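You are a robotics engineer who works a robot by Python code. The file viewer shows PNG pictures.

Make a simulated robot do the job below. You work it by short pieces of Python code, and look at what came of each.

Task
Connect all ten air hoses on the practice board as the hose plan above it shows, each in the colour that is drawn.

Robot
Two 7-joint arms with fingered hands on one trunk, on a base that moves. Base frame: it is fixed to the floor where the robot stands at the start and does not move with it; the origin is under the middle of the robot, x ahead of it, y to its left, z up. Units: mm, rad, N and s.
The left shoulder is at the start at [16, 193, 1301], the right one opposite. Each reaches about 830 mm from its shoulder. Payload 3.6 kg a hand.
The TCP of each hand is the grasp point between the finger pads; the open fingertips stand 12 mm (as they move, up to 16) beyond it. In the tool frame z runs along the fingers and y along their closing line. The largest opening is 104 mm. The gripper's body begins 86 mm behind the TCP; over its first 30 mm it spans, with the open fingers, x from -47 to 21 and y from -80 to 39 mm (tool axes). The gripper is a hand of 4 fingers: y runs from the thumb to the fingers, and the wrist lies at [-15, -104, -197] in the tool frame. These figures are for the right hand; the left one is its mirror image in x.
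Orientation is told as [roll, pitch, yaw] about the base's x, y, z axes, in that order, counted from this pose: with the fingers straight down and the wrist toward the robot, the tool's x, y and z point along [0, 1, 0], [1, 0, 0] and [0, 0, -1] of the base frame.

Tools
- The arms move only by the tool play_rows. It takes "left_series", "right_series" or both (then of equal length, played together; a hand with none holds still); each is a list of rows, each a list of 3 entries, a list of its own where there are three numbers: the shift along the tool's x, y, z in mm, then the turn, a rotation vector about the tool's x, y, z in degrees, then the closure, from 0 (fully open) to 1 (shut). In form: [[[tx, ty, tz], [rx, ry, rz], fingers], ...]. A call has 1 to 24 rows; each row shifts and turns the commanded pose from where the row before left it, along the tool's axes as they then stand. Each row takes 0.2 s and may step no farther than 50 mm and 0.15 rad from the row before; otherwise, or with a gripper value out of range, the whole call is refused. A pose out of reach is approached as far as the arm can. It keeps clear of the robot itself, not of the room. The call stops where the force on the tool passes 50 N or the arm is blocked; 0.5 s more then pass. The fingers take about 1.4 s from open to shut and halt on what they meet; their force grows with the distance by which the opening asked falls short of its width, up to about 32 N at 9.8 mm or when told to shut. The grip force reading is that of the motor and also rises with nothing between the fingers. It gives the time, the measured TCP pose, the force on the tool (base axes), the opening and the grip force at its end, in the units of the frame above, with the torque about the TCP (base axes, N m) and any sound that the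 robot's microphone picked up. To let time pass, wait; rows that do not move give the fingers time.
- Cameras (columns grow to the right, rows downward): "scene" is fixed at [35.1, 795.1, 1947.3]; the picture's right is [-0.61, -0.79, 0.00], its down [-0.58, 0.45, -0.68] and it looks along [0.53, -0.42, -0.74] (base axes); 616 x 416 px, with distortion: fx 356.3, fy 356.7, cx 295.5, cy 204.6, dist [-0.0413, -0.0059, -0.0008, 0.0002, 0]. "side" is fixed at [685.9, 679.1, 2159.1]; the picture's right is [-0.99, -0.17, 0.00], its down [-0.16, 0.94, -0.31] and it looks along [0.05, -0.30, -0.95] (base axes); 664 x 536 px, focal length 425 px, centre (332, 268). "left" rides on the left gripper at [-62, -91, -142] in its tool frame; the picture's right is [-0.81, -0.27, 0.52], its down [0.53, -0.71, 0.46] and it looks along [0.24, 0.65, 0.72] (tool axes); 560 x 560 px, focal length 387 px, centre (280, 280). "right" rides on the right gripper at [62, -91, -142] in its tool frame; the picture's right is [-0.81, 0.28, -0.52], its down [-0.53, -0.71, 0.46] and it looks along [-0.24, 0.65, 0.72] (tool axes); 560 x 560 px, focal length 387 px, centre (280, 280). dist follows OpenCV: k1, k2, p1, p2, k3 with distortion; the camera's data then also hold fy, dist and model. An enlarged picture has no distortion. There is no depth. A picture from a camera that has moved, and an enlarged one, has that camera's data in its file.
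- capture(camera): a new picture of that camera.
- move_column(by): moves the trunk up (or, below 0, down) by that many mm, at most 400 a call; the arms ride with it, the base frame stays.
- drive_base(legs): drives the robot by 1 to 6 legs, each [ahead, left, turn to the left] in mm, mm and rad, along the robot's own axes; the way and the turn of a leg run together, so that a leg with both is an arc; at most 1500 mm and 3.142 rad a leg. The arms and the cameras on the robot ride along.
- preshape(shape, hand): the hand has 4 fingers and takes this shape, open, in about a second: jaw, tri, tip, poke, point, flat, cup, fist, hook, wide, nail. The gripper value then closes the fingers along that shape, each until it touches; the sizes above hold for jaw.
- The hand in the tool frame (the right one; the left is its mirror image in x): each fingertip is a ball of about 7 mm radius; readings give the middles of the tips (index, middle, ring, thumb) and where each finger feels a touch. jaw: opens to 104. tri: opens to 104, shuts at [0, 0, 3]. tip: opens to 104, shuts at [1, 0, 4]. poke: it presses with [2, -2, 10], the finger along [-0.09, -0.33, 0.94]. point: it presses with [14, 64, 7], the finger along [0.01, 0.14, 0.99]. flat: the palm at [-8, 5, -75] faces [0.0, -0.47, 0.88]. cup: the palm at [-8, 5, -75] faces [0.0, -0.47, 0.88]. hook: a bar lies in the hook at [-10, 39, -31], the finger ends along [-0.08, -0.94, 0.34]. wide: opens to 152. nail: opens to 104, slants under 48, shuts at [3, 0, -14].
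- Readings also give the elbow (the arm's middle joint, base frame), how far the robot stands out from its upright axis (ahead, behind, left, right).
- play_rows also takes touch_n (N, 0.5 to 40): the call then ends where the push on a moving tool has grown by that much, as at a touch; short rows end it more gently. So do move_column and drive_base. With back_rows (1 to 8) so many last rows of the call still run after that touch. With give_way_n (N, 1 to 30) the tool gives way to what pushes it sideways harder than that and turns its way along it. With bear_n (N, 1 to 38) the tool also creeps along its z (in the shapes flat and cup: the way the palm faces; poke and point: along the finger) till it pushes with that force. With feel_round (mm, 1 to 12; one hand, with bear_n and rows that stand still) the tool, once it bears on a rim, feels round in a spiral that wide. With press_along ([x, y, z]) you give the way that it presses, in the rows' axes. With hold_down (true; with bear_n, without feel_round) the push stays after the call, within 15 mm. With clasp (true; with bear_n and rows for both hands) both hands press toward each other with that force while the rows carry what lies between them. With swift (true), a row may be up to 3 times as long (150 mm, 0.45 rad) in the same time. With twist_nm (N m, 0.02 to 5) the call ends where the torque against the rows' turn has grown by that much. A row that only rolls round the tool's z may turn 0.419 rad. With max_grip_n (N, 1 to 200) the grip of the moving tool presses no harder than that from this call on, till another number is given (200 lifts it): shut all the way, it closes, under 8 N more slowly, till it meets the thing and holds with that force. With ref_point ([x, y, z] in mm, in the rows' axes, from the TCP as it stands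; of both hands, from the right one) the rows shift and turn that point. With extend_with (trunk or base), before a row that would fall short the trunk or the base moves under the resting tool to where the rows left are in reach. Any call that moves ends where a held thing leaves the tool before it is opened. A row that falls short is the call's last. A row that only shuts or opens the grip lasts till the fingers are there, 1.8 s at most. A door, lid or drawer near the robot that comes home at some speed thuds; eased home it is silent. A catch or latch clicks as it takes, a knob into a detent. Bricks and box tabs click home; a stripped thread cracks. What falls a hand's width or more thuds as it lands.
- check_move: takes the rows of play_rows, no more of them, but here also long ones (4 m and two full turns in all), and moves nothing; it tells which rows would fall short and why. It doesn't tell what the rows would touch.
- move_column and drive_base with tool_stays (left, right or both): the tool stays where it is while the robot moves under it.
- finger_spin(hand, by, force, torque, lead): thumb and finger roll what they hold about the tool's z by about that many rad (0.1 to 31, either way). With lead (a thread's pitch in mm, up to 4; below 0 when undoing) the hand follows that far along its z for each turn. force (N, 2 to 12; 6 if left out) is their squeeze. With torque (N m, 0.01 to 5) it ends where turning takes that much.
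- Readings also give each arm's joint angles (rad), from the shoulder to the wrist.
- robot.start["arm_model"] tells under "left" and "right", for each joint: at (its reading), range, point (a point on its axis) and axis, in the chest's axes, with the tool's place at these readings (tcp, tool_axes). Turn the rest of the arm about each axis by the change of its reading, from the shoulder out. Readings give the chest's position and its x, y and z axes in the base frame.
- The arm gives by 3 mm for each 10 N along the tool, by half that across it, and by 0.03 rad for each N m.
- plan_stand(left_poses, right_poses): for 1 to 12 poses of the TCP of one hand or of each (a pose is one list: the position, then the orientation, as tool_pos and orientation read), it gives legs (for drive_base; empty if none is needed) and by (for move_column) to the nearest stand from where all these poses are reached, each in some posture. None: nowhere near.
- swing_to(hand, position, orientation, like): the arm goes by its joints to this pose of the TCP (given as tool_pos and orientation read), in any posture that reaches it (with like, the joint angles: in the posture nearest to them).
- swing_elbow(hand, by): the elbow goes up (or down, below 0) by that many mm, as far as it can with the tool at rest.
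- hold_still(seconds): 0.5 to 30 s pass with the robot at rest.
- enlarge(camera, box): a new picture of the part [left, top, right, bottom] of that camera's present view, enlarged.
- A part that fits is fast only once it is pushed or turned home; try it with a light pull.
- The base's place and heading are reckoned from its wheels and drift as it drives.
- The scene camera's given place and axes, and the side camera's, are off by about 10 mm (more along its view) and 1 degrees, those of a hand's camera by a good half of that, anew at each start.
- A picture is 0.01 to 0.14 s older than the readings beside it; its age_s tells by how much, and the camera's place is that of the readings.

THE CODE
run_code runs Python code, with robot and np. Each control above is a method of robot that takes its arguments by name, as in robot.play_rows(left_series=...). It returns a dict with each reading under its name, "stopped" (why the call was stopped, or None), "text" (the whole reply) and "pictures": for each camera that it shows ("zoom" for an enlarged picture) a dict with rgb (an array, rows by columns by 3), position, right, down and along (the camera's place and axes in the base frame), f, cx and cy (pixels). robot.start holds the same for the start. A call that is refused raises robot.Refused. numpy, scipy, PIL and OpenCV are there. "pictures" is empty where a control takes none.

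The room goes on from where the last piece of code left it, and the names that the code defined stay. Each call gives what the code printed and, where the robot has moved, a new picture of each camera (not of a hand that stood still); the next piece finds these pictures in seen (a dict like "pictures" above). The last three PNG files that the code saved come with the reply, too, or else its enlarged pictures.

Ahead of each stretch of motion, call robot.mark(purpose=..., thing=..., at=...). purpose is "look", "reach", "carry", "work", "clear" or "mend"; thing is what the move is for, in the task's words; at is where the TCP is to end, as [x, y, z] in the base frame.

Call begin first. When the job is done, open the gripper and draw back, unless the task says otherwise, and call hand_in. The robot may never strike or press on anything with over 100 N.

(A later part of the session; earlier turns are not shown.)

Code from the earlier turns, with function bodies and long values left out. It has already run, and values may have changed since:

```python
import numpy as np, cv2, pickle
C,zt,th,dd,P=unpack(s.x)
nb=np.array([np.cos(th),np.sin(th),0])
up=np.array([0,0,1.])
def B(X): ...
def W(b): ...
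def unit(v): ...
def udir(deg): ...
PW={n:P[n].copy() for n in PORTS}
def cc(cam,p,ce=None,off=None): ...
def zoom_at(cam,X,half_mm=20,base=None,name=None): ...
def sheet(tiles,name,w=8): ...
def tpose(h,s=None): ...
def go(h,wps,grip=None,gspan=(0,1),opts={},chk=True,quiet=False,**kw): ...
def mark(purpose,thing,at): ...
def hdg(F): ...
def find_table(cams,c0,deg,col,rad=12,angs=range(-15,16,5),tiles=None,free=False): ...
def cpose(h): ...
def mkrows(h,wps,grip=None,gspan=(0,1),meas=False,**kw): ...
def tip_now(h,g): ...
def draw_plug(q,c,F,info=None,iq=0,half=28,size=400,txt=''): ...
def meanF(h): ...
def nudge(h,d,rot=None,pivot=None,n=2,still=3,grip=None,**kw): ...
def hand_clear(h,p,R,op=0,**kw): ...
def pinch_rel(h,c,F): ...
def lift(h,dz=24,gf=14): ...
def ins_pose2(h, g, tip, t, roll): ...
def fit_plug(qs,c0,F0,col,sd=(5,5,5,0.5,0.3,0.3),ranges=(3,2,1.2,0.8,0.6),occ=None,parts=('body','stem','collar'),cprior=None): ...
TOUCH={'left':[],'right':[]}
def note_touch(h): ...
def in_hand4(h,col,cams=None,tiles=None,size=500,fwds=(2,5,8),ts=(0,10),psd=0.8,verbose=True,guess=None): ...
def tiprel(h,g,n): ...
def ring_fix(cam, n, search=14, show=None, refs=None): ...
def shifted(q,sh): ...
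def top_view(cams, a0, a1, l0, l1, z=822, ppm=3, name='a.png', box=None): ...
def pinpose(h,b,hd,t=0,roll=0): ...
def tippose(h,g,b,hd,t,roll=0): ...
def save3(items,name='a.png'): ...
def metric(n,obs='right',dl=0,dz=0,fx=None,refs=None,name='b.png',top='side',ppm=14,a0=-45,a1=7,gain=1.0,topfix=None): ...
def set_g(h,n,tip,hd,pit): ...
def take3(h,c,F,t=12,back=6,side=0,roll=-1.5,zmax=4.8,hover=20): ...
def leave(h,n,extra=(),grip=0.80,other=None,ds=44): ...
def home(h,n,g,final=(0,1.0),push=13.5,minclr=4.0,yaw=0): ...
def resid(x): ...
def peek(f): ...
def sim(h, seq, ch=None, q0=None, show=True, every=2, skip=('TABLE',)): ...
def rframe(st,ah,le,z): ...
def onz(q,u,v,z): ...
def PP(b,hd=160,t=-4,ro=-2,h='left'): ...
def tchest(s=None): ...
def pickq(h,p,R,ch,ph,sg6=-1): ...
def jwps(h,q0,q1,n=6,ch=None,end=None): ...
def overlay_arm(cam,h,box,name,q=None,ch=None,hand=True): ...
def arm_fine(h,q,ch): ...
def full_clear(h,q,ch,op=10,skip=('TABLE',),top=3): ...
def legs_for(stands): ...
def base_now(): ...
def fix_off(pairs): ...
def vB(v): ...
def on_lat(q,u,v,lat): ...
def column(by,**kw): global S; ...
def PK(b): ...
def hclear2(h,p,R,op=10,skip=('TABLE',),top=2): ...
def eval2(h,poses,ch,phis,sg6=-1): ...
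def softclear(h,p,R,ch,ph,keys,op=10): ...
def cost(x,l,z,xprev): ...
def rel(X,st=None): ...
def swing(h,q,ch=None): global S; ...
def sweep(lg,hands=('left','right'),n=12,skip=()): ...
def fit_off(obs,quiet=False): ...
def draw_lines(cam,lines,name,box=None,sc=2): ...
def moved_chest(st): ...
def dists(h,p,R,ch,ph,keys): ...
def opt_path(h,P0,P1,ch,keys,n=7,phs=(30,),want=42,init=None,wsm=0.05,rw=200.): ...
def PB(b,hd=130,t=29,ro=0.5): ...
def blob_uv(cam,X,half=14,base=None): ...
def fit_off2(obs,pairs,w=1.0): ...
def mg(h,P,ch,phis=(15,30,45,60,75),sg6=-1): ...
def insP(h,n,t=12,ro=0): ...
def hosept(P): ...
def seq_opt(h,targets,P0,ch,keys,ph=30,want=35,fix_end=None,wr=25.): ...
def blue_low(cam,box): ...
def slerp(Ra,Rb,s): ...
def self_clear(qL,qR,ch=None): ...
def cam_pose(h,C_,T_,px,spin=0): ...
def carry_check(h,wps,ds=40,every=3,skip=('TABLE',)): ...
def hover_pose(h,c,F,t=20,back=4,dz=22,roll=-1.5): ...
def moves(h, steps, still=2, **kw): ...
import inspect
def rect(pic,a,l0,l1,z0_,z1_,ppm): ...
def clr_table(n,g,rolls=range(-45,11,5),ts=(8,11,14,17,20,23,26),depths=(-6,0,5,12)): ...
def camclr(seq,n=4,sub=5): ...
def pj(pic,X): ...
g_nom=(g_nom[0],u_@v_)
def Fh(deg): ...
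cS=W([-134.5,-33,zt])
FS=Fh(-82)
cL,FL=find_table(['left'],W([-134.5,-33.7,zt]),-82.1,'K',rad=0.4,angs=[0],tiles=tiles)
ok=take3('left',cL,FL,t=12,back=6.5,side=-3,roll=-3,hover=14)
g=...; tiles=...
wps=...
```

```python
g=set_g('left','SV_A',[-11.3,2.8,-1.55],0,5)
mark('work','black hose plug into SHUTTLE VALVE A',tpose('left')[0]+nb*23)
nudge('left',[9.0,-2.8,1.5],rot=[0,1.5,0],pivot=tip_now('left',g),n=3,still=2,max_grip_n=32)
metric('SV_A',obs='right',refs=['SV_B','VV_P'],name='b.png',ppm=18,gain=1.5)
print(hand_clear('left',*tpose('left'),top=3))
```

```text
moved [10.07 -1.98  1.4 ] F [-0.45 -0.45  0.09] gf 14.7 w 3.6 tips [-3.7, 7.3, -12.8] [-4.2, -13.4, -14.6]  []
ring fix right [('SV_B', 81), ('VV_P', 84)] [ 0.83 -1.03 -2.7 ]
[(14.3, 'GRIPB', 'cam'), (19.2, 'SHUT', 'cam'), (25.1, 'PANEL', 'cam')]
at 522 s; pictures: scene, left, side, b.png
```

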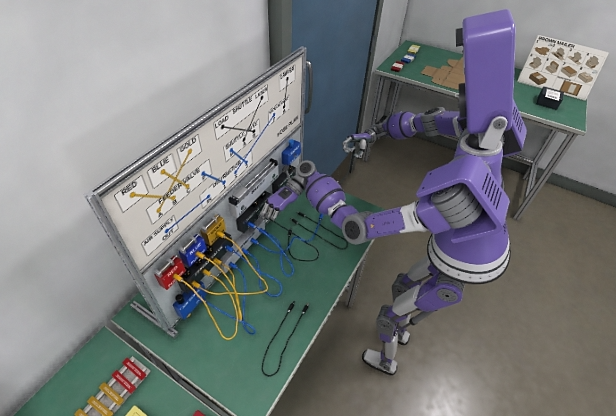

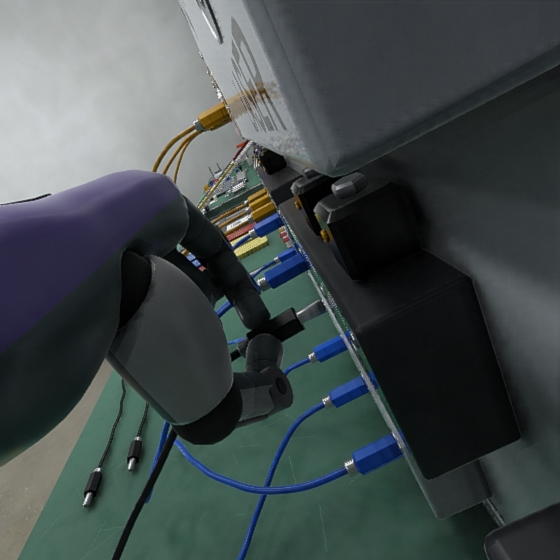

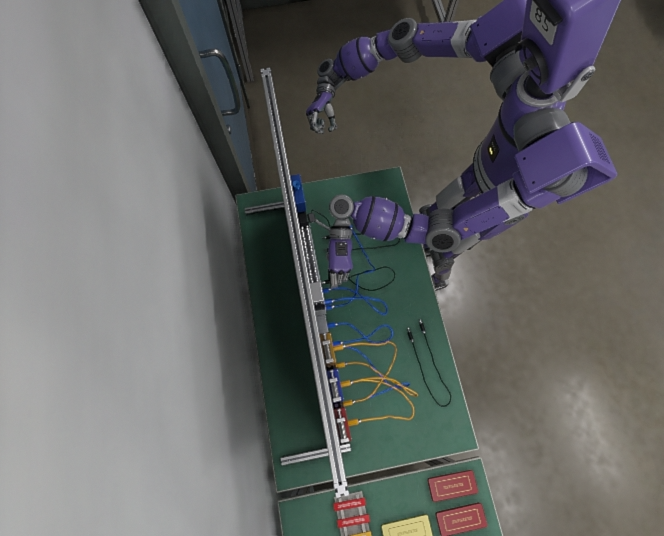

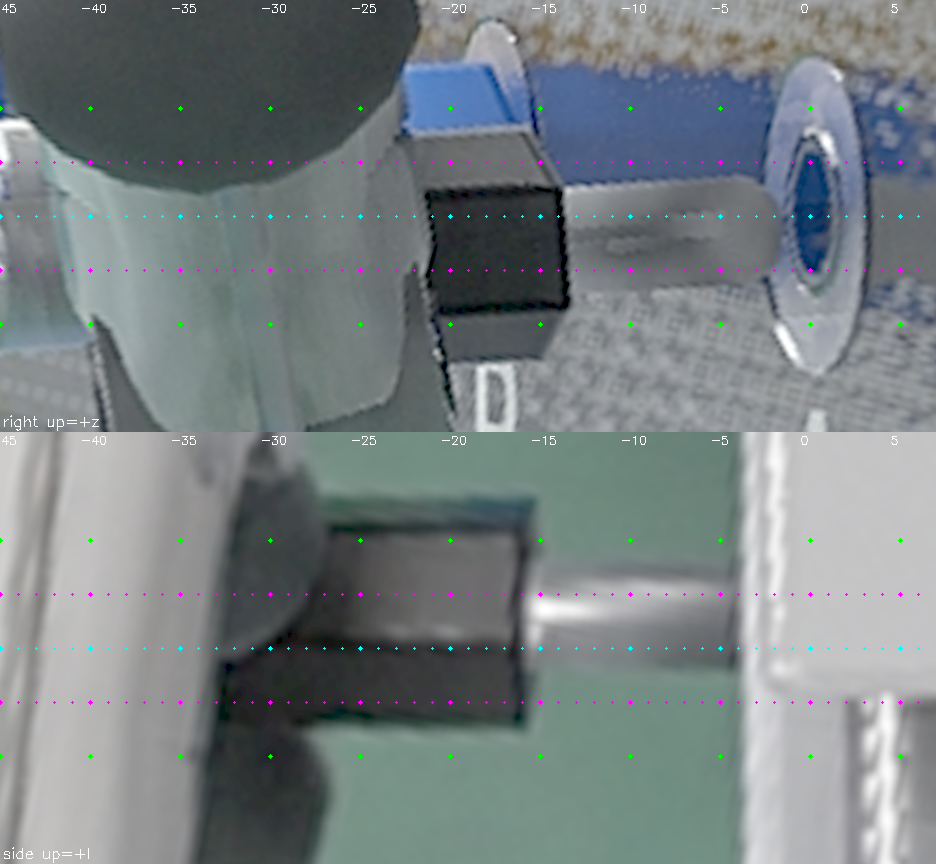

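```python
g=set_g('left','SV_A',[-2.3,1.25,-0.75],0,3.5)
moves('left',[[0.7,-1.25,0.75],[2.4,0,0.1],[2.4,0,0.2],[2.0,0,0.4]],still=2,touch_n=9,max_grip_n=32)
t_=tiprel('left',g,'SV_A'); F_=meanF('left'); print(t_,F_,hand_clear('left',*tpose('left'),top=3))
metric('SV_A',obs='right',refs=['SV_B','VV_P'],name='b.png',ppm=18,gain=1.5)
```

```text
moved [ 7.2 -1.9  0.9] F [-2.4  0.4  0.2] w 2.6 gf 31.8 None []
[ 4.88 -0.73  0.16] [-2.44  0.37  0.19] [(9.8, 'GRIPB', 'cam'), (18.2, 'PANEL', 'cam'), (18.7, 'SV', 'i')]
ring fix right [('SV_B', 83), ('VV_P', 83)] [ 0.64 -1.07 -2.53]
at 524 s; pictures: scene, left, side, b.png
```

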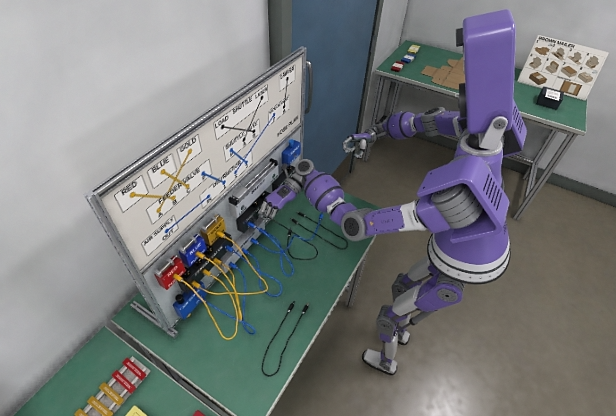

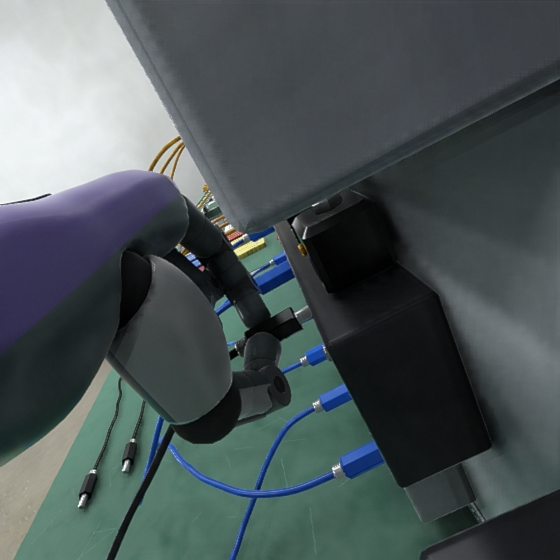

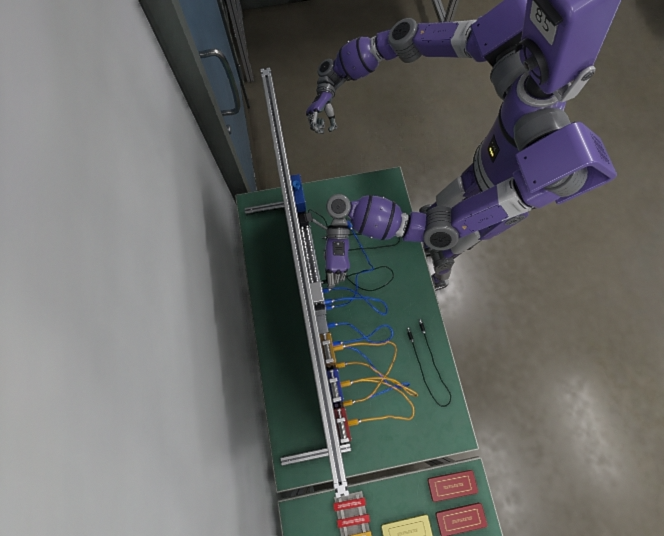

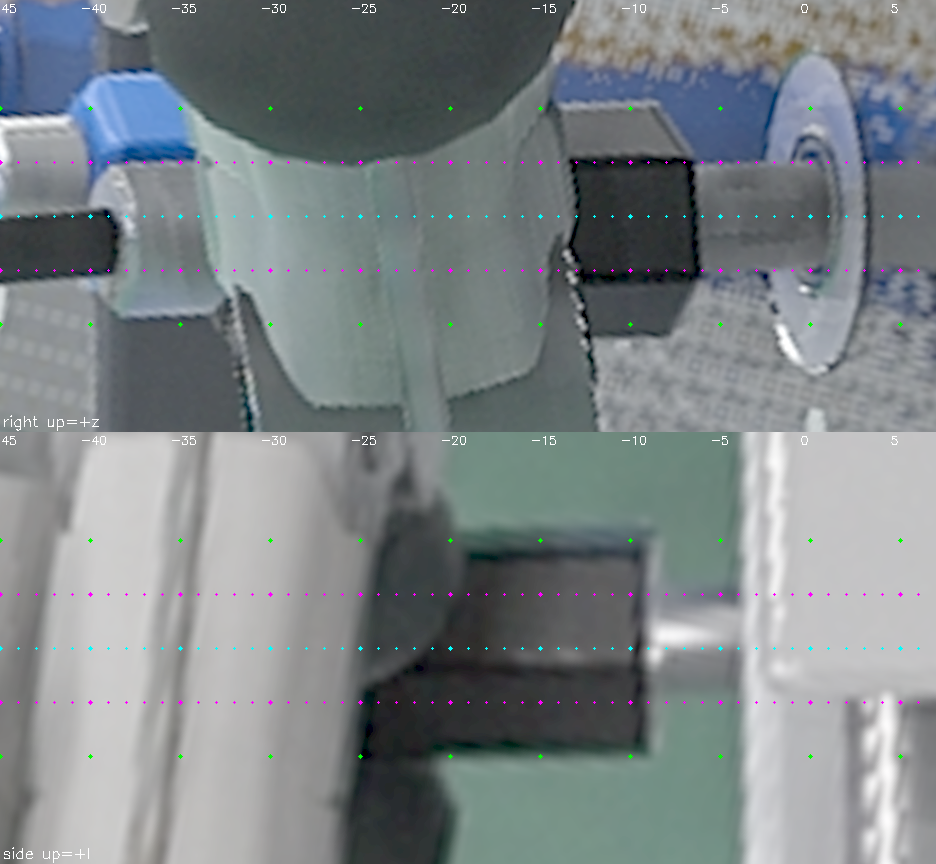

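```python
g=set_g('left','SV_A',[4.2,0,0],1,2)
print(home('left','SV_A',g,final=(0,0.7),push=16,minclr=5))
metric('SV_A',obs='right',refs=['SV_B','VV_P'],name='b.png',ppm=18,gain=1.5)
```

```text
lean 0.0 [(5.4, 'PANEL', 'cam'), (8.9, 'GRIPB', 'cam')]
moved [10.81  1.59  1.1 ] F [-20.69  -2.45  -0.22] gf 32.5 w 2.1 tips [-2.9, 9.3, -12.4] [-0.8, -10.9, -15.5]  ['heard: snap']
by pose [15.05  1.79  1.04] [(6.1, 'PANEL', 'cam'), (7.9, 'SV', 'i'), (10.5, 'GRIPB', 'cam')]
True
ring fix right [('SV_B', 82), ('VV_P', 83)] [ 1.02 -0.76 -2.12]
at 525 s; pictures: scene, left, side, b.png
```

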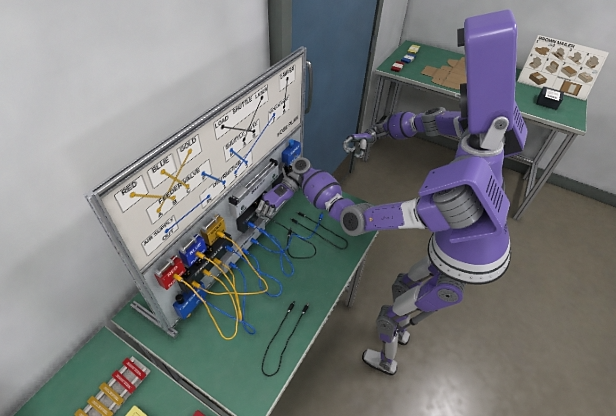

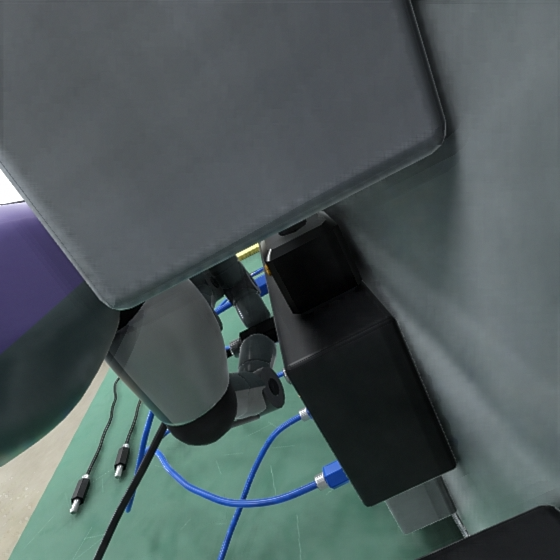

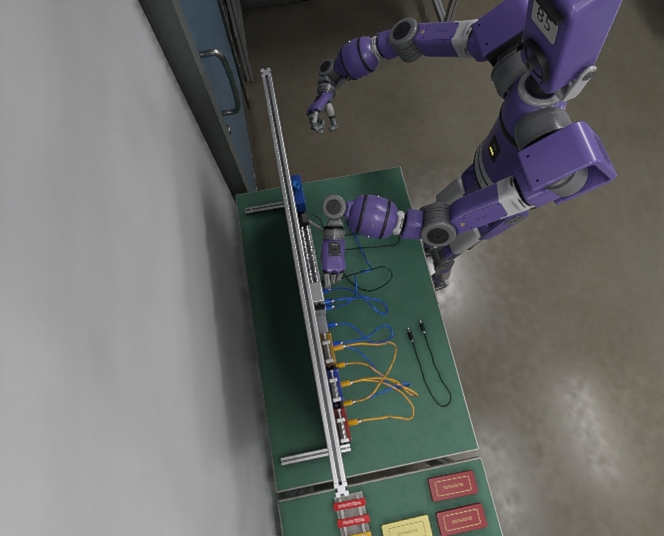

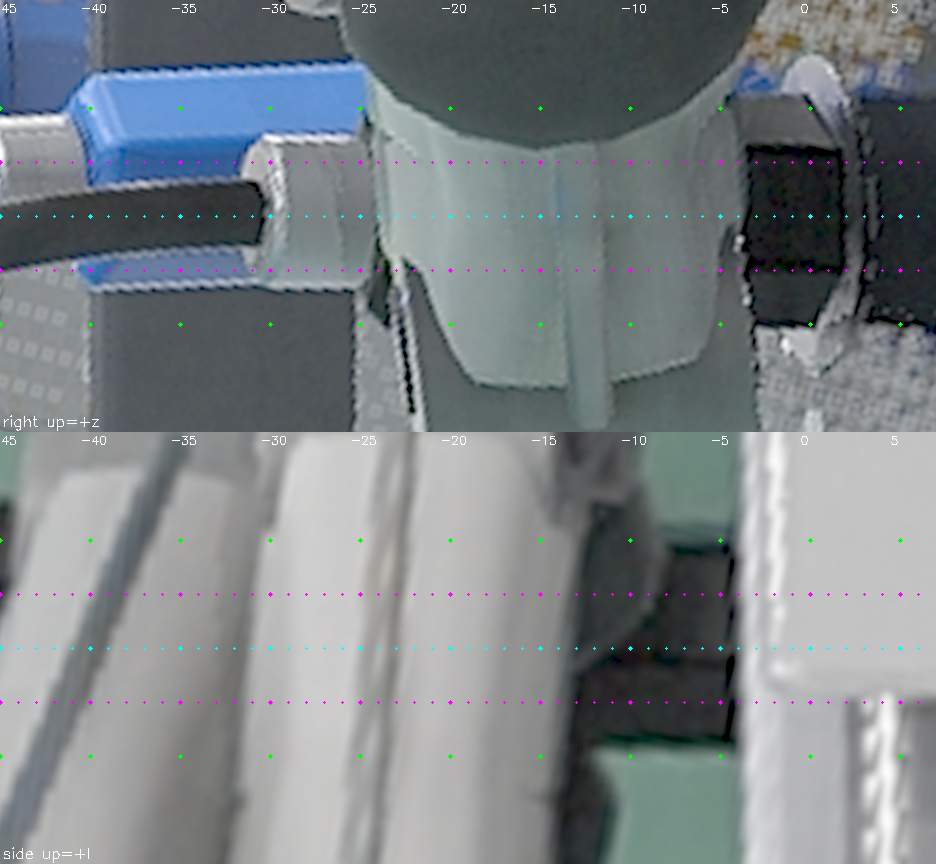

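```python
wp_leave=leave('left','SV_A')
print([B(p).round(0) for p,R in wp_leave], B(tpose('left')[0]).round(0))
save3([('scene',W([-130,-60,840]),150),('right',W([-110,-60,840]),130)],'a.png')
top_view(['scene'],-330,0,-260,160,z=825,ppm=2.2,name='c.png')
clr_table('SV_B',g_nom,rolls=[-30,-20,-12,-8,-5,-2,0,3],ts=(11,14,17,20,23))
```

```text
moved [-1.96 -0.63  0.1 ] F [ 6.6   0.49 -2.45] gf 31.9 w 1.7 tips [-4.1, 8.1, -12.0] [-2.1, -12.3, -14.6]  []
[array([-45.,  63., 976.]), array([ -74.,   55., 1012.])] [-20.  64. 972.]
roll -30: |t11 -21.3 GRIPB/cam |t14 -12.8 GRIPB/cam |t17  -8.8 GRIPB/cam |t20  -1.1 GRIPB/cam |t23   6.6 GRIPB/cam
roll -20: |t11 -21.4 GRIPB/cam |t14 -16.4 GRIPB/cam |t17  -8.9 GRIPB/cam |t20  -1.2 GRIPB/cam |t23   6.5 GRIPB/cam
roll -12: |t11  -2.6 GRIPB/cam |t14  -2.7 GRIPB/cam |t17  -1.6 GRIPB/cam |t20   2.2 GRIPB/cam |t23   7.6 plugS/i
roll  -8: |t11   0.5 PANEL/cam |t14   8.2 GRIPB/cam |t17   8.1 plugS/i |t20   6.6 plugS/i |t23   5.0 plugS/i
roll  -5: |t11   0.5 PANEL/cam |t14   7.6 plugS/i |t17   6.1 plugS/i |t20   4.6 plugS/i |t23   3.2 plugS/i
roll  -2: |t11   0.5 PANEL/cam |t14   5.5 plugS/i |t17   4.1 plugS/i |t20   2.8 plugS/i |t23   1.5 plugS/i
roll   0: |t11   0.5 PANEL/cam |t14   4.2 plugS/i |t17   2.9 plugS/i |t20   1.6 plugS/i |t23   0.5 plugS/i
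roll   3: |t11  -1.6 SHUT/cam |t14  -1.6 SHUT/cam |t17  -1.6 SHUT/cam |t20   0.0 plugS/i |t23  -1.9 plugS/iPI
at 528 s; pictures: scene, left, side, a.png, c.png
```

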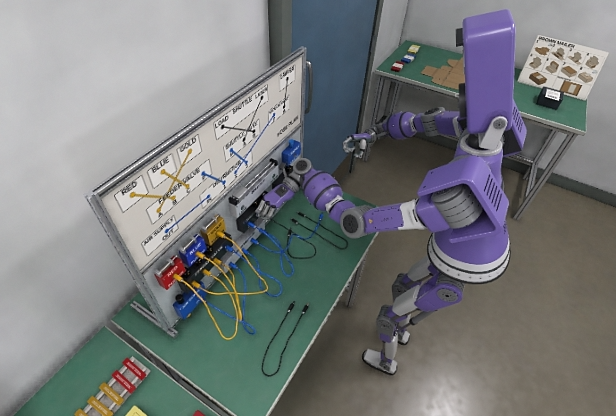

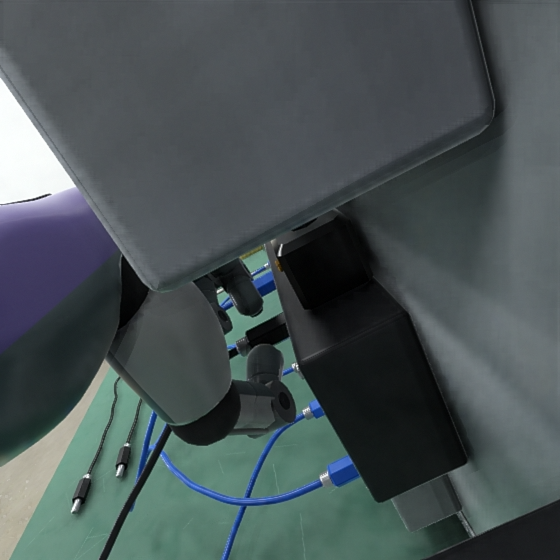

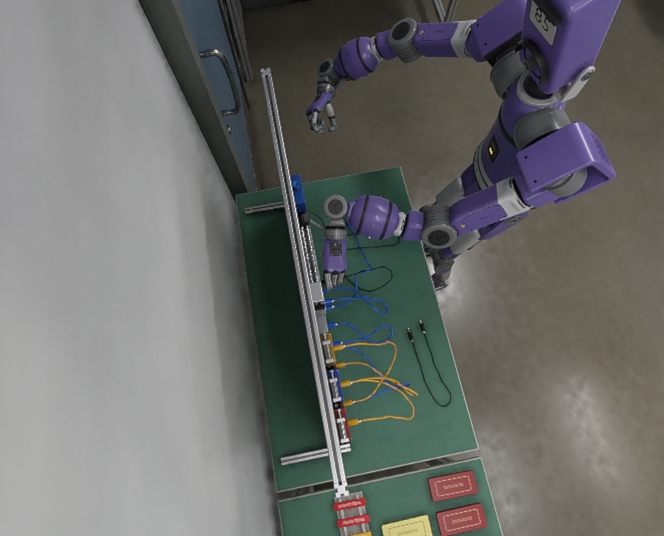

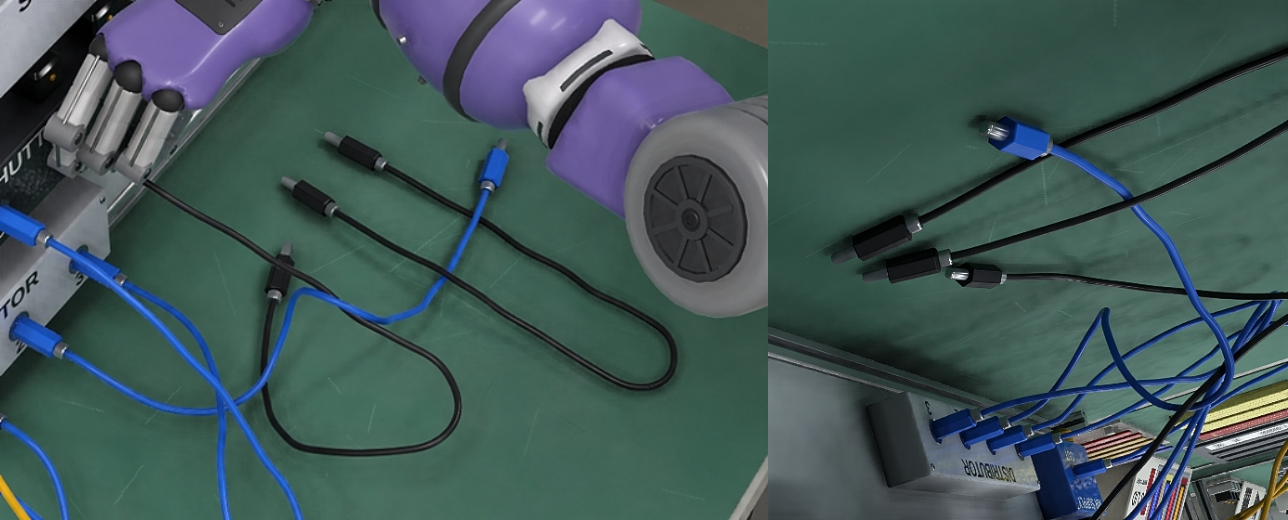

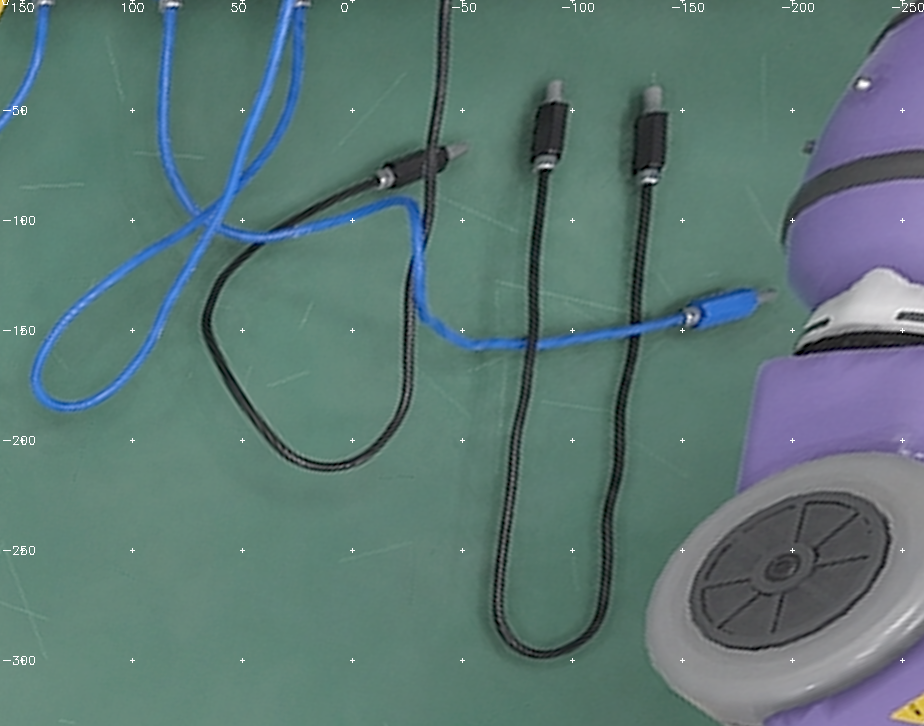

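```python
tiles=[]
cS,FS=find_table(['scene'],W([-60,-89,zt]),-8,'K',rad=4,angs=range(-6,7,3),tiles=tiles)
cR,FR=find_table(['scene'],W([-64,-135,zt]),-3,'K',rad=4,angs=range(-6,7,3),tiles=tiles)
cK,FK=find_table(['scene'],W([-75,-28,zt]),-68,'K',rad=5,angs=range(-9,10,3),tiles=tiles)
sheet(tiles,'a.png',4)
print(B(cK+25*FK[:,0]).round(1))
```

```text
plug [-61.84 -88.56 825.47] hdg -9.0 pitch -0.0 roll -0 score 0.51 inl 51/115
plug [ -65.42 -134.95  825.47] hdg -3.0 pitch 0.0 roll -5 score 0.56 inl 77/119
plug [-75.61 -27.69 825.47] hdg -69.7 pitch -0.0 roll -1 score 0.34 inl 40/103
[-66.9 -51.1 825.5]
at 528 s; pictures: a.png
```

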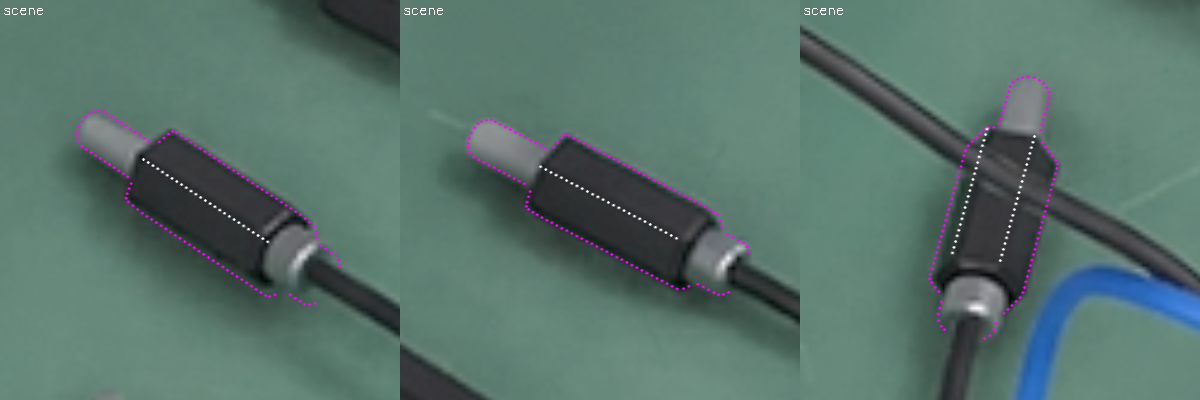

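```python
pc,Rc=cpose('left')
Ppin=B(cS-6.5*FS[:,0]); print(Ppin)
hov=pinpose('left',[Ppin[0],Ppin[1]+1.5,zt+20],-20,12,1)
wps=[(pc-nb*24+up*2,Rc),(wp_leave[1][0]-up*8,wp_leave[1][1]),pinpose('left',[-92,-40,985],-10,14,-16),pinpose('left',[-78,-88,905],-18,12,-3),hov]
rows,seq=mkrows('left',wps,ds=40); print(camclr(seq,3))
_=carry_check('left',wps,every=2)
print(hand_clear('left',*hov,top=3))
```

```text
[-68.26 -87.55 825.47]
[8.9, 9.3, 10.4, 12.2, 14.4, 20.4, 27.4, 34.0, 41.3, 48.9, 52.3, 56.1, 60.2, 63.5, 67.1]
   1 [-64.  56. 994.] [ 0.77  0.13 -0.57  1.45 -0.81 -1.92  1.57] e 0.1 [(34.5, 'plugSV_A', 'i')] el [-387.   25. 1051.]
   3 [-84.  -1. 984.] [ 0.71  0.06 -0.58  1.56 -0.78 -1.96  1.59] e 0.0 [(58.8, 'plugSV_A', 'iDIP')] el [-401.    2. 1039.]
   5 [-86. -55. 942.] [ 0.67 -0.04 -0.55  1.49 -0.69 -1.89  1.67] e 0.0 [(70.8, 'SV', 'iPIP')] el [-411.  -27. 1034.]
   7 [-76. -86. 879.] [ 0.65 -0.07 -0.5   1.34 -0.56 -1.69  1.71] e 0.0 [(64.0, 'VV', 'palm')] el [-416.  -37. 1032.]
   9 [-68. -86. 831.] [ 0.66 -0.07 -0.48  1.19 -0.5  -1.53  1.75] e 0.0 [(62.4, 'VV', 'cam')] el [-415.  -36. 1033.]
[(17.2, 'TABLE', 'th'), (62.4, 'VV', 'cam'), (71.1, 'PANEL', 'iPIP')]
at 528 s; pictures: none, as the robot has not moved
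```

```python
mark('reach','black hose (SHUTTLE VALVE B to LOAD), first plug',cS)
go('left',wps,grip=0.82,gspan=(0.2,1),ds=36)
tiles=[]
cL,FL=find_table(['left'],cS,hdg(FS),'K',rad=2,angs=range(-3,4,3),tiles=tiles)
cK,FK=find_table(['left'],cK,hdg(FK),'K',rad=2,angs=range(-3,4,3),tiles=tiles)
sheet(tiles,'a.png',4)
save3([('right',cS+up*8,45),('left',cS,60)],'b.png')
print(pinch_rel('left',cL,FL))
```

```text
left t 530.6 tcp [-67.94 -84.09 829.6 ] F(a,l,z) [ 0.14  0.37 -0.3 ] w 19.4 gf 0.0 tips [-2.4, 17.2, -13.4] [-2.1, -18.3, -14.7] q [ 0.69 -0.   -0.59  1.18 -0.38 -1.55  1.83] el [-407.  -19. 1040.] stopped: None
   | left joints allow a turn about the tool's z of: [1.92, -0.873] | stops so far: 1
   rows 11 err [-0.6  2.2 -1.1] [-0.2  -0.2   0.55]
plug [-62.26 -87.55 825.47] hdg -17.1 pitch -0.0 roll -1 score 0.41 inl 81/131
plug [-77.63 -28.32 825.47] hdg -74.5 pitch -0.0 roll -5 score 0.01 inl 11/102
[-6.76  1.55 18.93]
at 531 s; pictures: scene, left, side, a.png, b.png
```

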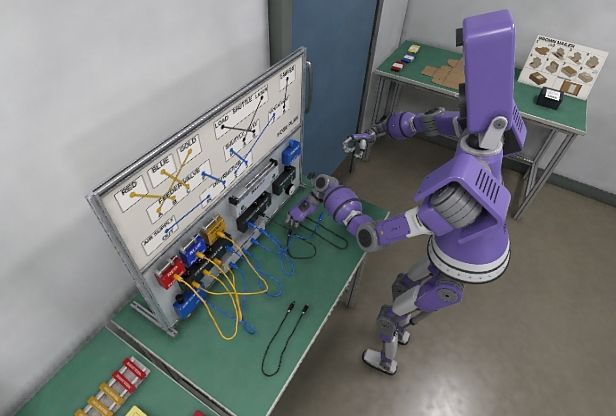

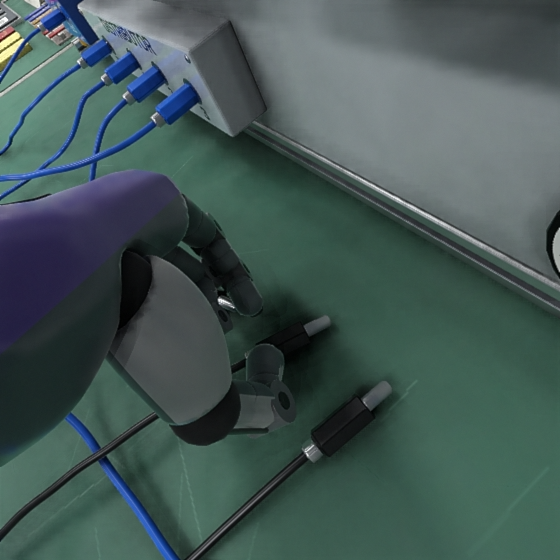

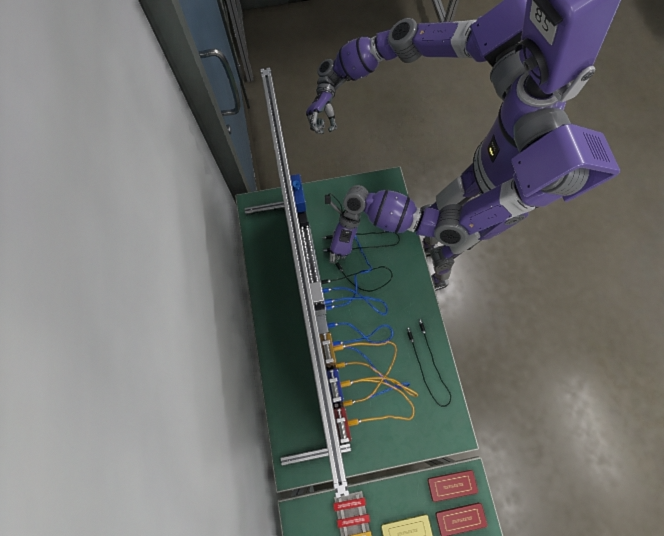

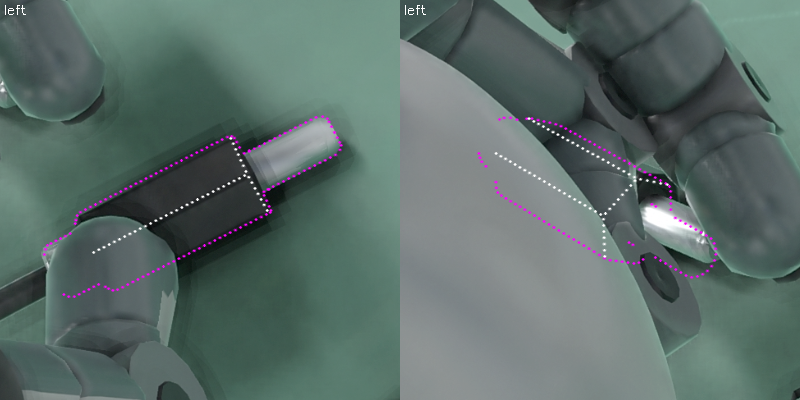

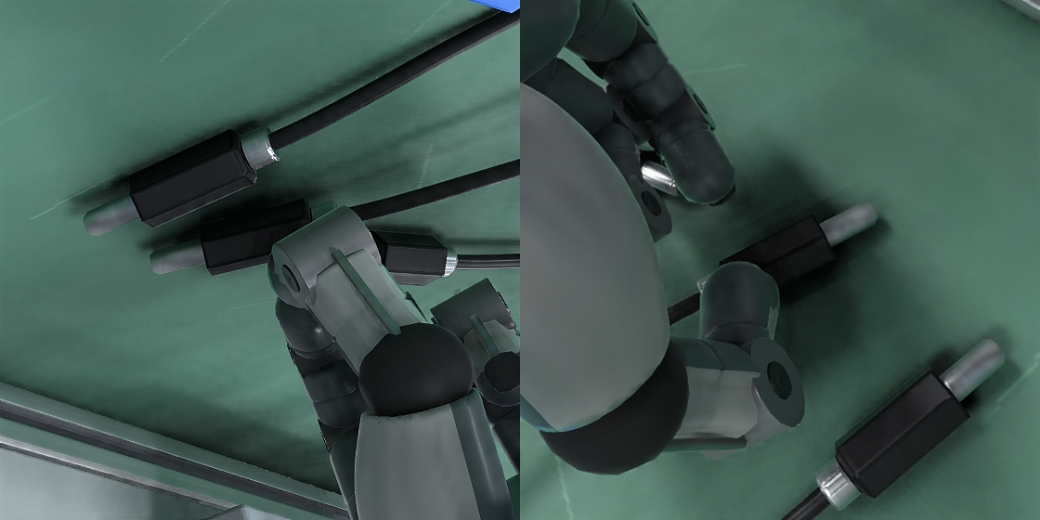

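```python
tiles=[]
cL,FL=find_table(['left','right'],W([-62,-89,zt+1]),-11,'K',rad=2,angs=range(-3,4,3),tiles=tiles,free=True)
cR,FR=find_table(['left','right'],cR,-3,'K',rad=2,angs=range(-3,4,3),tiles=tiles,free=True)
sheet(tiles,'a.png',4)
print(pinch_rel('left',cL,FL))
```

```text
plug [-62.57 -88.19 826.33] hdg -18.6 pitch 3.2 roll 2 score 0.42 inl 101/266
plug [ -66.65 -135.41  825.96] hdg -2.5 pitch 0.4 roll -15 score 0.48 inl 120/257
[-5.7   3.31 18.24]
at 531 s; pictures: a.png
```

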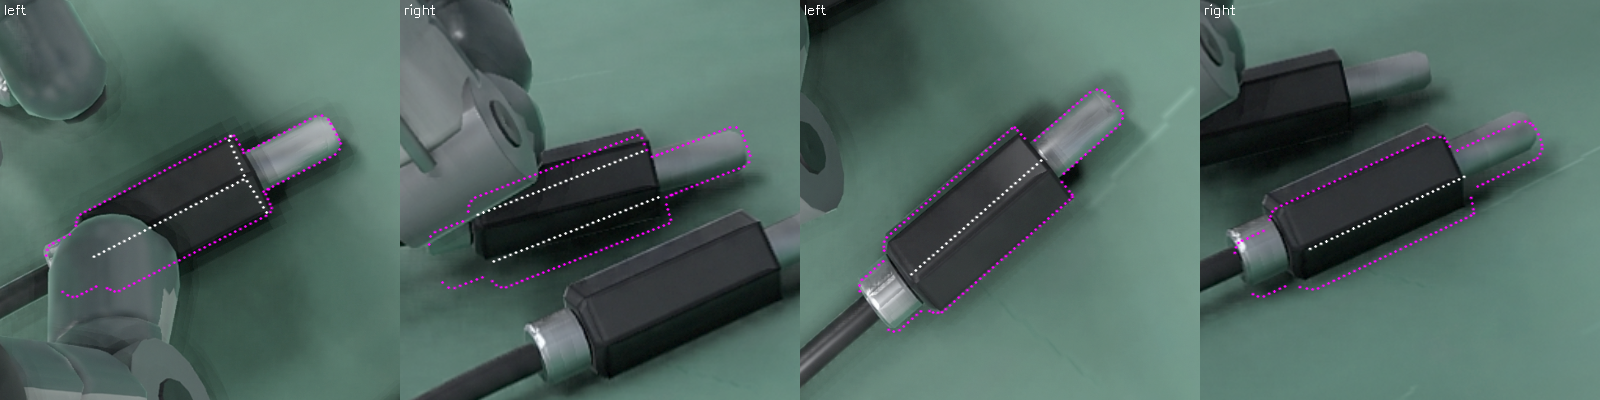

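```python
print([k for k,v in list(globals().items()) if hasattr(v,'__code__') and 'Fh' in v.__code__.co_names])
def Fhp(hd,pit):
    x=udir(hd)*np.cos(np.radians(pit))+up*np.sin(np.radians(pit)); y=unit(np.cross(up,x)); return np.column_stack([x,y,np.cross(x,y)])
def fit_free(cams,c0,hd,pit,col,tiles=None,sd=(2,2,1.5,0.3,0.1,0.15)):
    qs=[zoom_at(cam,c0,30) for cam in cams]
    c,F,info=fit_plug(qs,c0,Fhp(hd,pit),col,sd=sd,ranges=(1.5,1.0,0.8,0.6))
    print('plug',B(c).round(2),'hdg %.1f pitch %.1f'%(hdg(F),np.degrees(np.arcsin(F[2,0]))),'inl',info.get('inl'),info.get('n'))
    if tiles is not None:
        for q,cam in zip(qs,cams): tiles.append(draw_plug(q,c,F,txt=cam))
    return c,F
tiles=[]
cL,FL=fit_free(['left','scene'],W([-62.3,-89.3,zt+1.3]),-10,-6,'K',tiles)
q=zoom_at('right',cL,30); tiles.append(draw_plug(q,cL+up*1.3,FL,txt='right+1.3'))
sheet(tiles,'a.png',4)
print(pinch_rel('left',cL,FL))
```

```text
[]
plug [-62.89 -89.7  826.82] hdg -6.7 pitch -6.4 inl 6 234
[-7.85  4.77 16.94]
at 531 s; pictures: a.png
```

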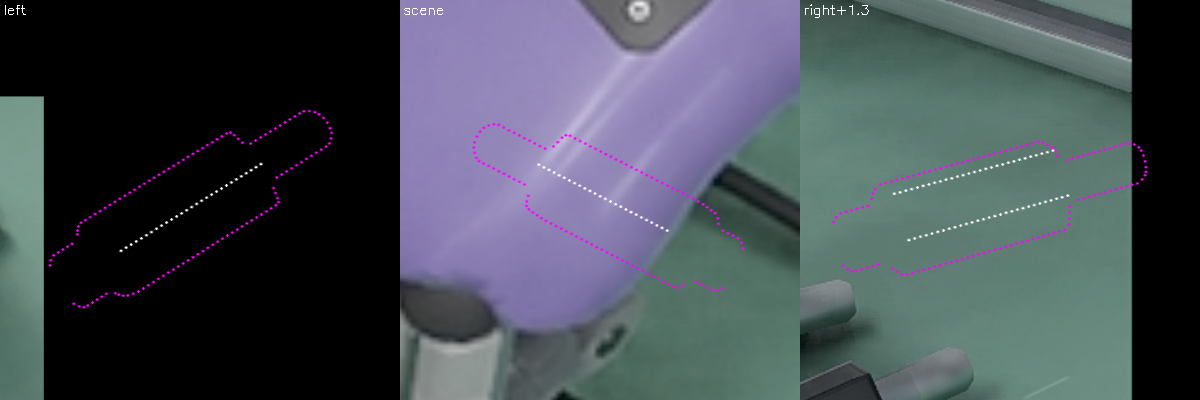

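```python
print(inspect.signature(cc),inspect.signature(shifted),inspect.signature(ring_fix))
def zq(cam,c0,half=30):
    z_=zoom_at(cam,c0,half)
    try: return cc(z_,cam)
    except Exception: return cc(cam,z_)
def fit_free(cams,c0,hd,pit,col,tiles=None,sd=(2,2,1.5,0.3,0.1,0.15),shift=None):
    qs=[zq(cam,c0) for cam in cams]
    if shift is not None:
        for q,cam in zip(qs,cams):
            if cam=='right': q['position']=np.array(q['position'])-shift
    c,F,info=fit_plug(qs,c0,Fhp(hd,pit),col,sd=sd,ranges=(1.5,1.0,0.8,0.6))
    print('plug',B(c).round(2),'hdg %.1f pitch %.1f'%(hdg(F),np.degrees(np.arcsin(F[2,0]))),'inl',info.get('inl'),info.get('n'))
    if tiles is not None:
        for q,cam in zip(qs,cams): tiles.append(draw_plug(q,c,F,txt=cam))
    return c,F
q=zq('right',cR); print(q.keys())
tiles=[]
cR2,FR2=fit_free(['right'],cR+up*1.0,-3,0,'K',tiles,sd=(2,0.05,2,0.3,0.01,0.01))
sh=cR2-W([B(cR)[0],B(cR)[1],zt]); print(vB(sh))
cL,FL=fit_free(['left','right'],W([-62.3,-89.3,zt+1.3]),-10,-6,'K',tiles,shift=sh)
sheet(tiles,'a.png',4)
print(pinch_rel('left',cL,FL))
```

```text
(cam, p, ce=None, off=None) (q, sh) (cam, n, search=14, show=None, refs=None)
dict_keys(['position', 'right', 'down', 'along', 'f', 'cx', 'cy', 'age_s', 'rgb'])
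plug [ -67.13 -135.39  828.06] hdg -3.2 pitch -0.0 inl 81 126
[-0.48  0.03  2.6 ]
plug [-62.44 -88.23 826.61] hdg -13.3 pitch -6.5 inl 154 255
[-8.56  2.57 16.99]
at 531 s; pictures: a.png
```

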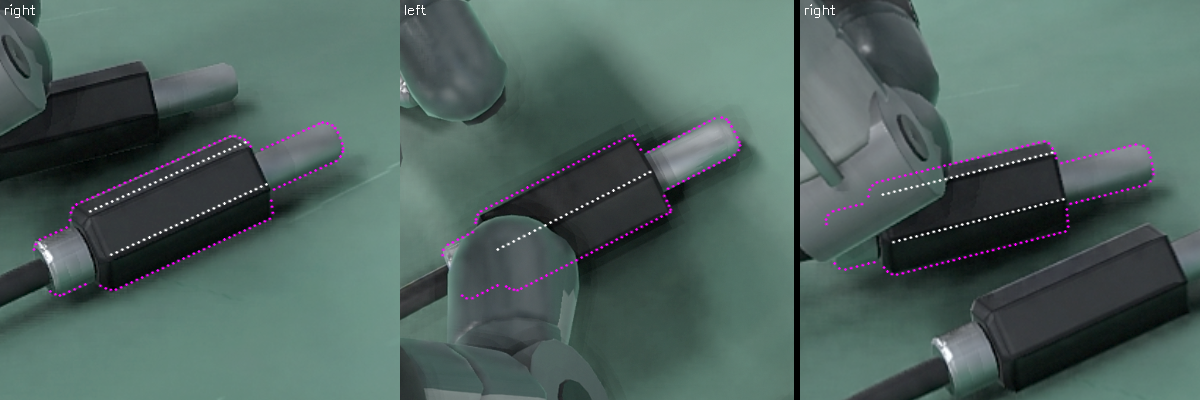

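```python
Pp=B(cL-6.5*FL[:,0]); cT=W([Pp[0],Pp[1],zt])+6.5*udir(-19)
ok=take3('left',cT,Fh(-19),t=12,back=6.5,side=4.5,roll=1,hover=12)
print(ok)
if ok is not False:
    mark('carry','black hose plug to SHUTTLE VALVE B',PW['SV_B']-nb*20)
    lift('left',24,gf=28)
    TOUCH['left']=[];note_touch('left')
    tiles=[]; g=in_hand4('left','K',cams=['left'],tiles=tiles,ts=(5,10,15,20)); sheet(tiles,'a.png',3)
```

```text
low: pinch rel [-5.8  4.5  3. ] [-0.1, 0.2, 0.1] None
pressed: pinch rel [-5.3  4.8  2.4] [-0.61  0.26  2.16] [[0.0, 18.2, -7.3], None, None, None]
shut: pinch rel [-5.   6.1  1.3] w 10.8 gf 4.8 [-3.3, 11.0, -14.1] [-2.4, -12.4, -16.1] [[-0.6, 9.5, -10.8], None, None, [-1.8, -7.4, -15.2]]
True
left t 535.4 tcp [-65.03 -81.57 835.2 ] F(a,l,z) [ 0.8   0.12 -0.4 ] w 6.3 gf 12.3 tips [-3.1, 10.9, -13.5] [-3.2, -11.6, -15.4] q [ 0.7  -0.01 -0.58  1.18 -0.39 -1.57  1.82] el [-405.  -19. 1038.] stopped: None
   | left_touch: [[-3.0, 6.4, -12.4], -, -, [-2.9, -5.7, -15.5]] | left joints allow a turn about the tool's z of: [1.92, -0.873] | stops so far: 1
in hand ['left'] seat [ -3.3    0.35 -13.95] c [ -8.48  -1.48 -11.58] tip [-32.79  -2.49  -5.84] tilt 13.3 yaw -2.3 | tip world [-36.56 -93.81 847.67] hdg -21.5 pitch -1.4 score 114 inl 110/204
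    runners-up [(114, -0.0), (111, 3.5), (110, -0.1), (107, -0.0), (107, -0.1)]
at 535 s; pictures: scene, left, side, a.png
```

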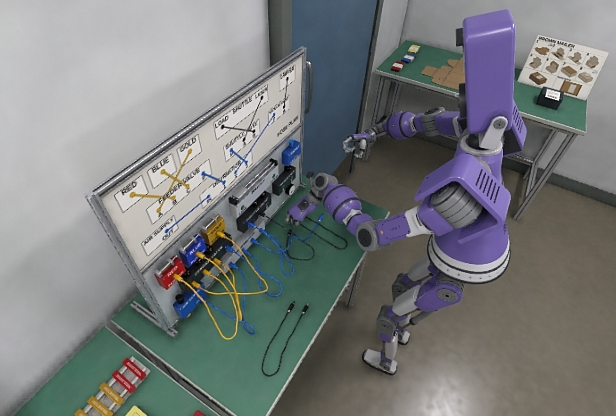

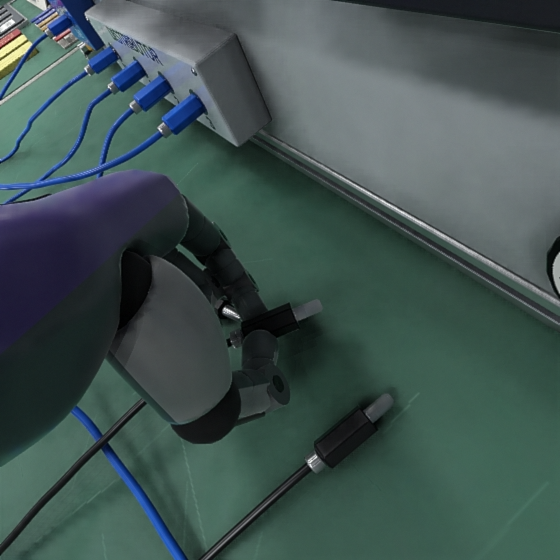

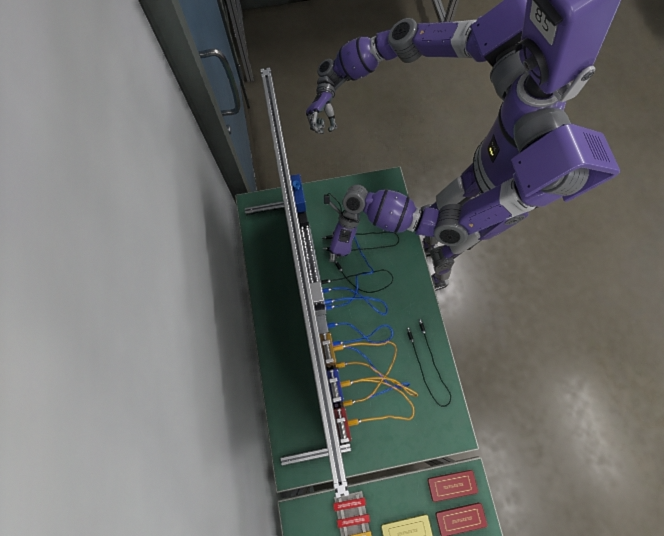

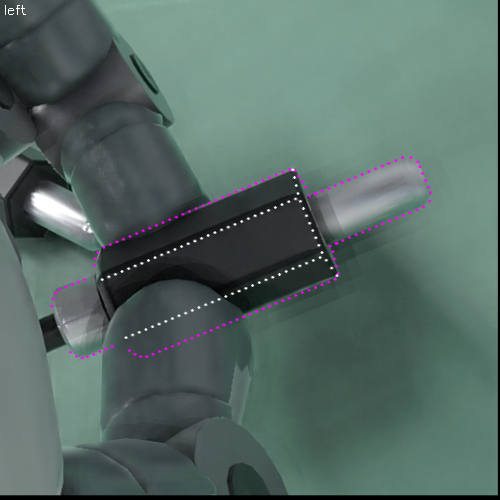

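```python
clr_table('SV_B',g,rolls=[-12,-10,-8,-6,-4,-2],ts=(11,14,17,20))
wps=[tippose('left',g,[-62,-88,905],-18,13,-1),tippose('left',g,[-62,-50,975],-10,14,-5),tippose('left',g,[-40,3,984],-2,15,-8),ins_pose2('left',g,PW['SV_B']-nb*12,15,-8)]
_=carry_check('left',wps,every=1)
```

```text
roll -12: |t11  -2.9 PANEL/cam |t14  -2.7 GRIPB/cam |t17  -2.6 GRIPB/cam |t20   1.0 GRIPB/cam
roll -10: |t11  -2.9 PANEL/cam |t14   3.7 GRIPB/cam |t17   3.7 GRIPB/cam |t20   5.1 GRIPB/cam
roll  -8: |t11  -2.9 PANEL/cam |t14   4.8 PANEL/cam |t17   6.4 plugS/i |t20   5.0 plugS/i
roll  -6: |t11  -2.9 PANEL/cam |t14   4.8 PANEL/cam |t17   5.2 plugS/i |t20   3.9 plugS/i
roll  -4: |t11  -2.9 PANEL/cam |t14   4.8 PANEL/cam |t17   4.1 plugS/i |t20   2.9 plugS/i
roll  -2: |t11  -2.9 PANEL/cam |t14   4.2 plugS/i |t17   3.0 plugS/i |t20   1.4 plugS/iPI
   0 [-73. -80. 853.] [ 0.68  0.01 -0.58  1.29 -0.4  -1.64  1.8 ] e 0.0 [(66.3, 'VV', 'cam')] el [-409.  -13. 1034.]
   1 [-87. -75. 888.] [ 0.65  0.04 -0.59  1.46 -0.42 -1.77  1.77] e 0.0 [(74.7, 'SV', 'iPIP')] el [-416.   -5. 1030.]
   2 [-91. -61. 922.] [ 0.67  0.05 -0.58  1.54 -0.45 -1.88  1.75] e 0.0 [(73.3, 'SV', 'iPIP')] el [-411.   -1. 1033.]
   3 [-90. -42. 953.] [ 0.71  0.06 -0.57  1.59 -0.49 -1.98  1.73] e 0.0 [(65.9, 'plugSV_A', 'iPIP')] el [-401.    4. 1040.]
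   4 [-78. -13. 967.] [ 0.75  0.06 -0.51  1.54 -0.54 -1.99  1.73] e 0.6 [(47.8, 'plugSV_A', 'iPIP')] el [-391.    6. 1047.]
   5 [-54.  10. 967.] [ 0.82  0.05 -0.47  1.38 -0.55 -1.95  1.79] e 0.0 [(23.0, 'plugSV_A', 'iDIP')] el [-372.    2. 1062.]
   6 [-42.  13. 964.] [ 0.87  0.03 -0.45  1.29 -0.55 -1.93  1.83] e 0.0 [(12.5, 'plugSV_A', 'iDIP')] el [-362.   -4. 1071.]
at 535 s; pictures: none, as the robot has not moved
```

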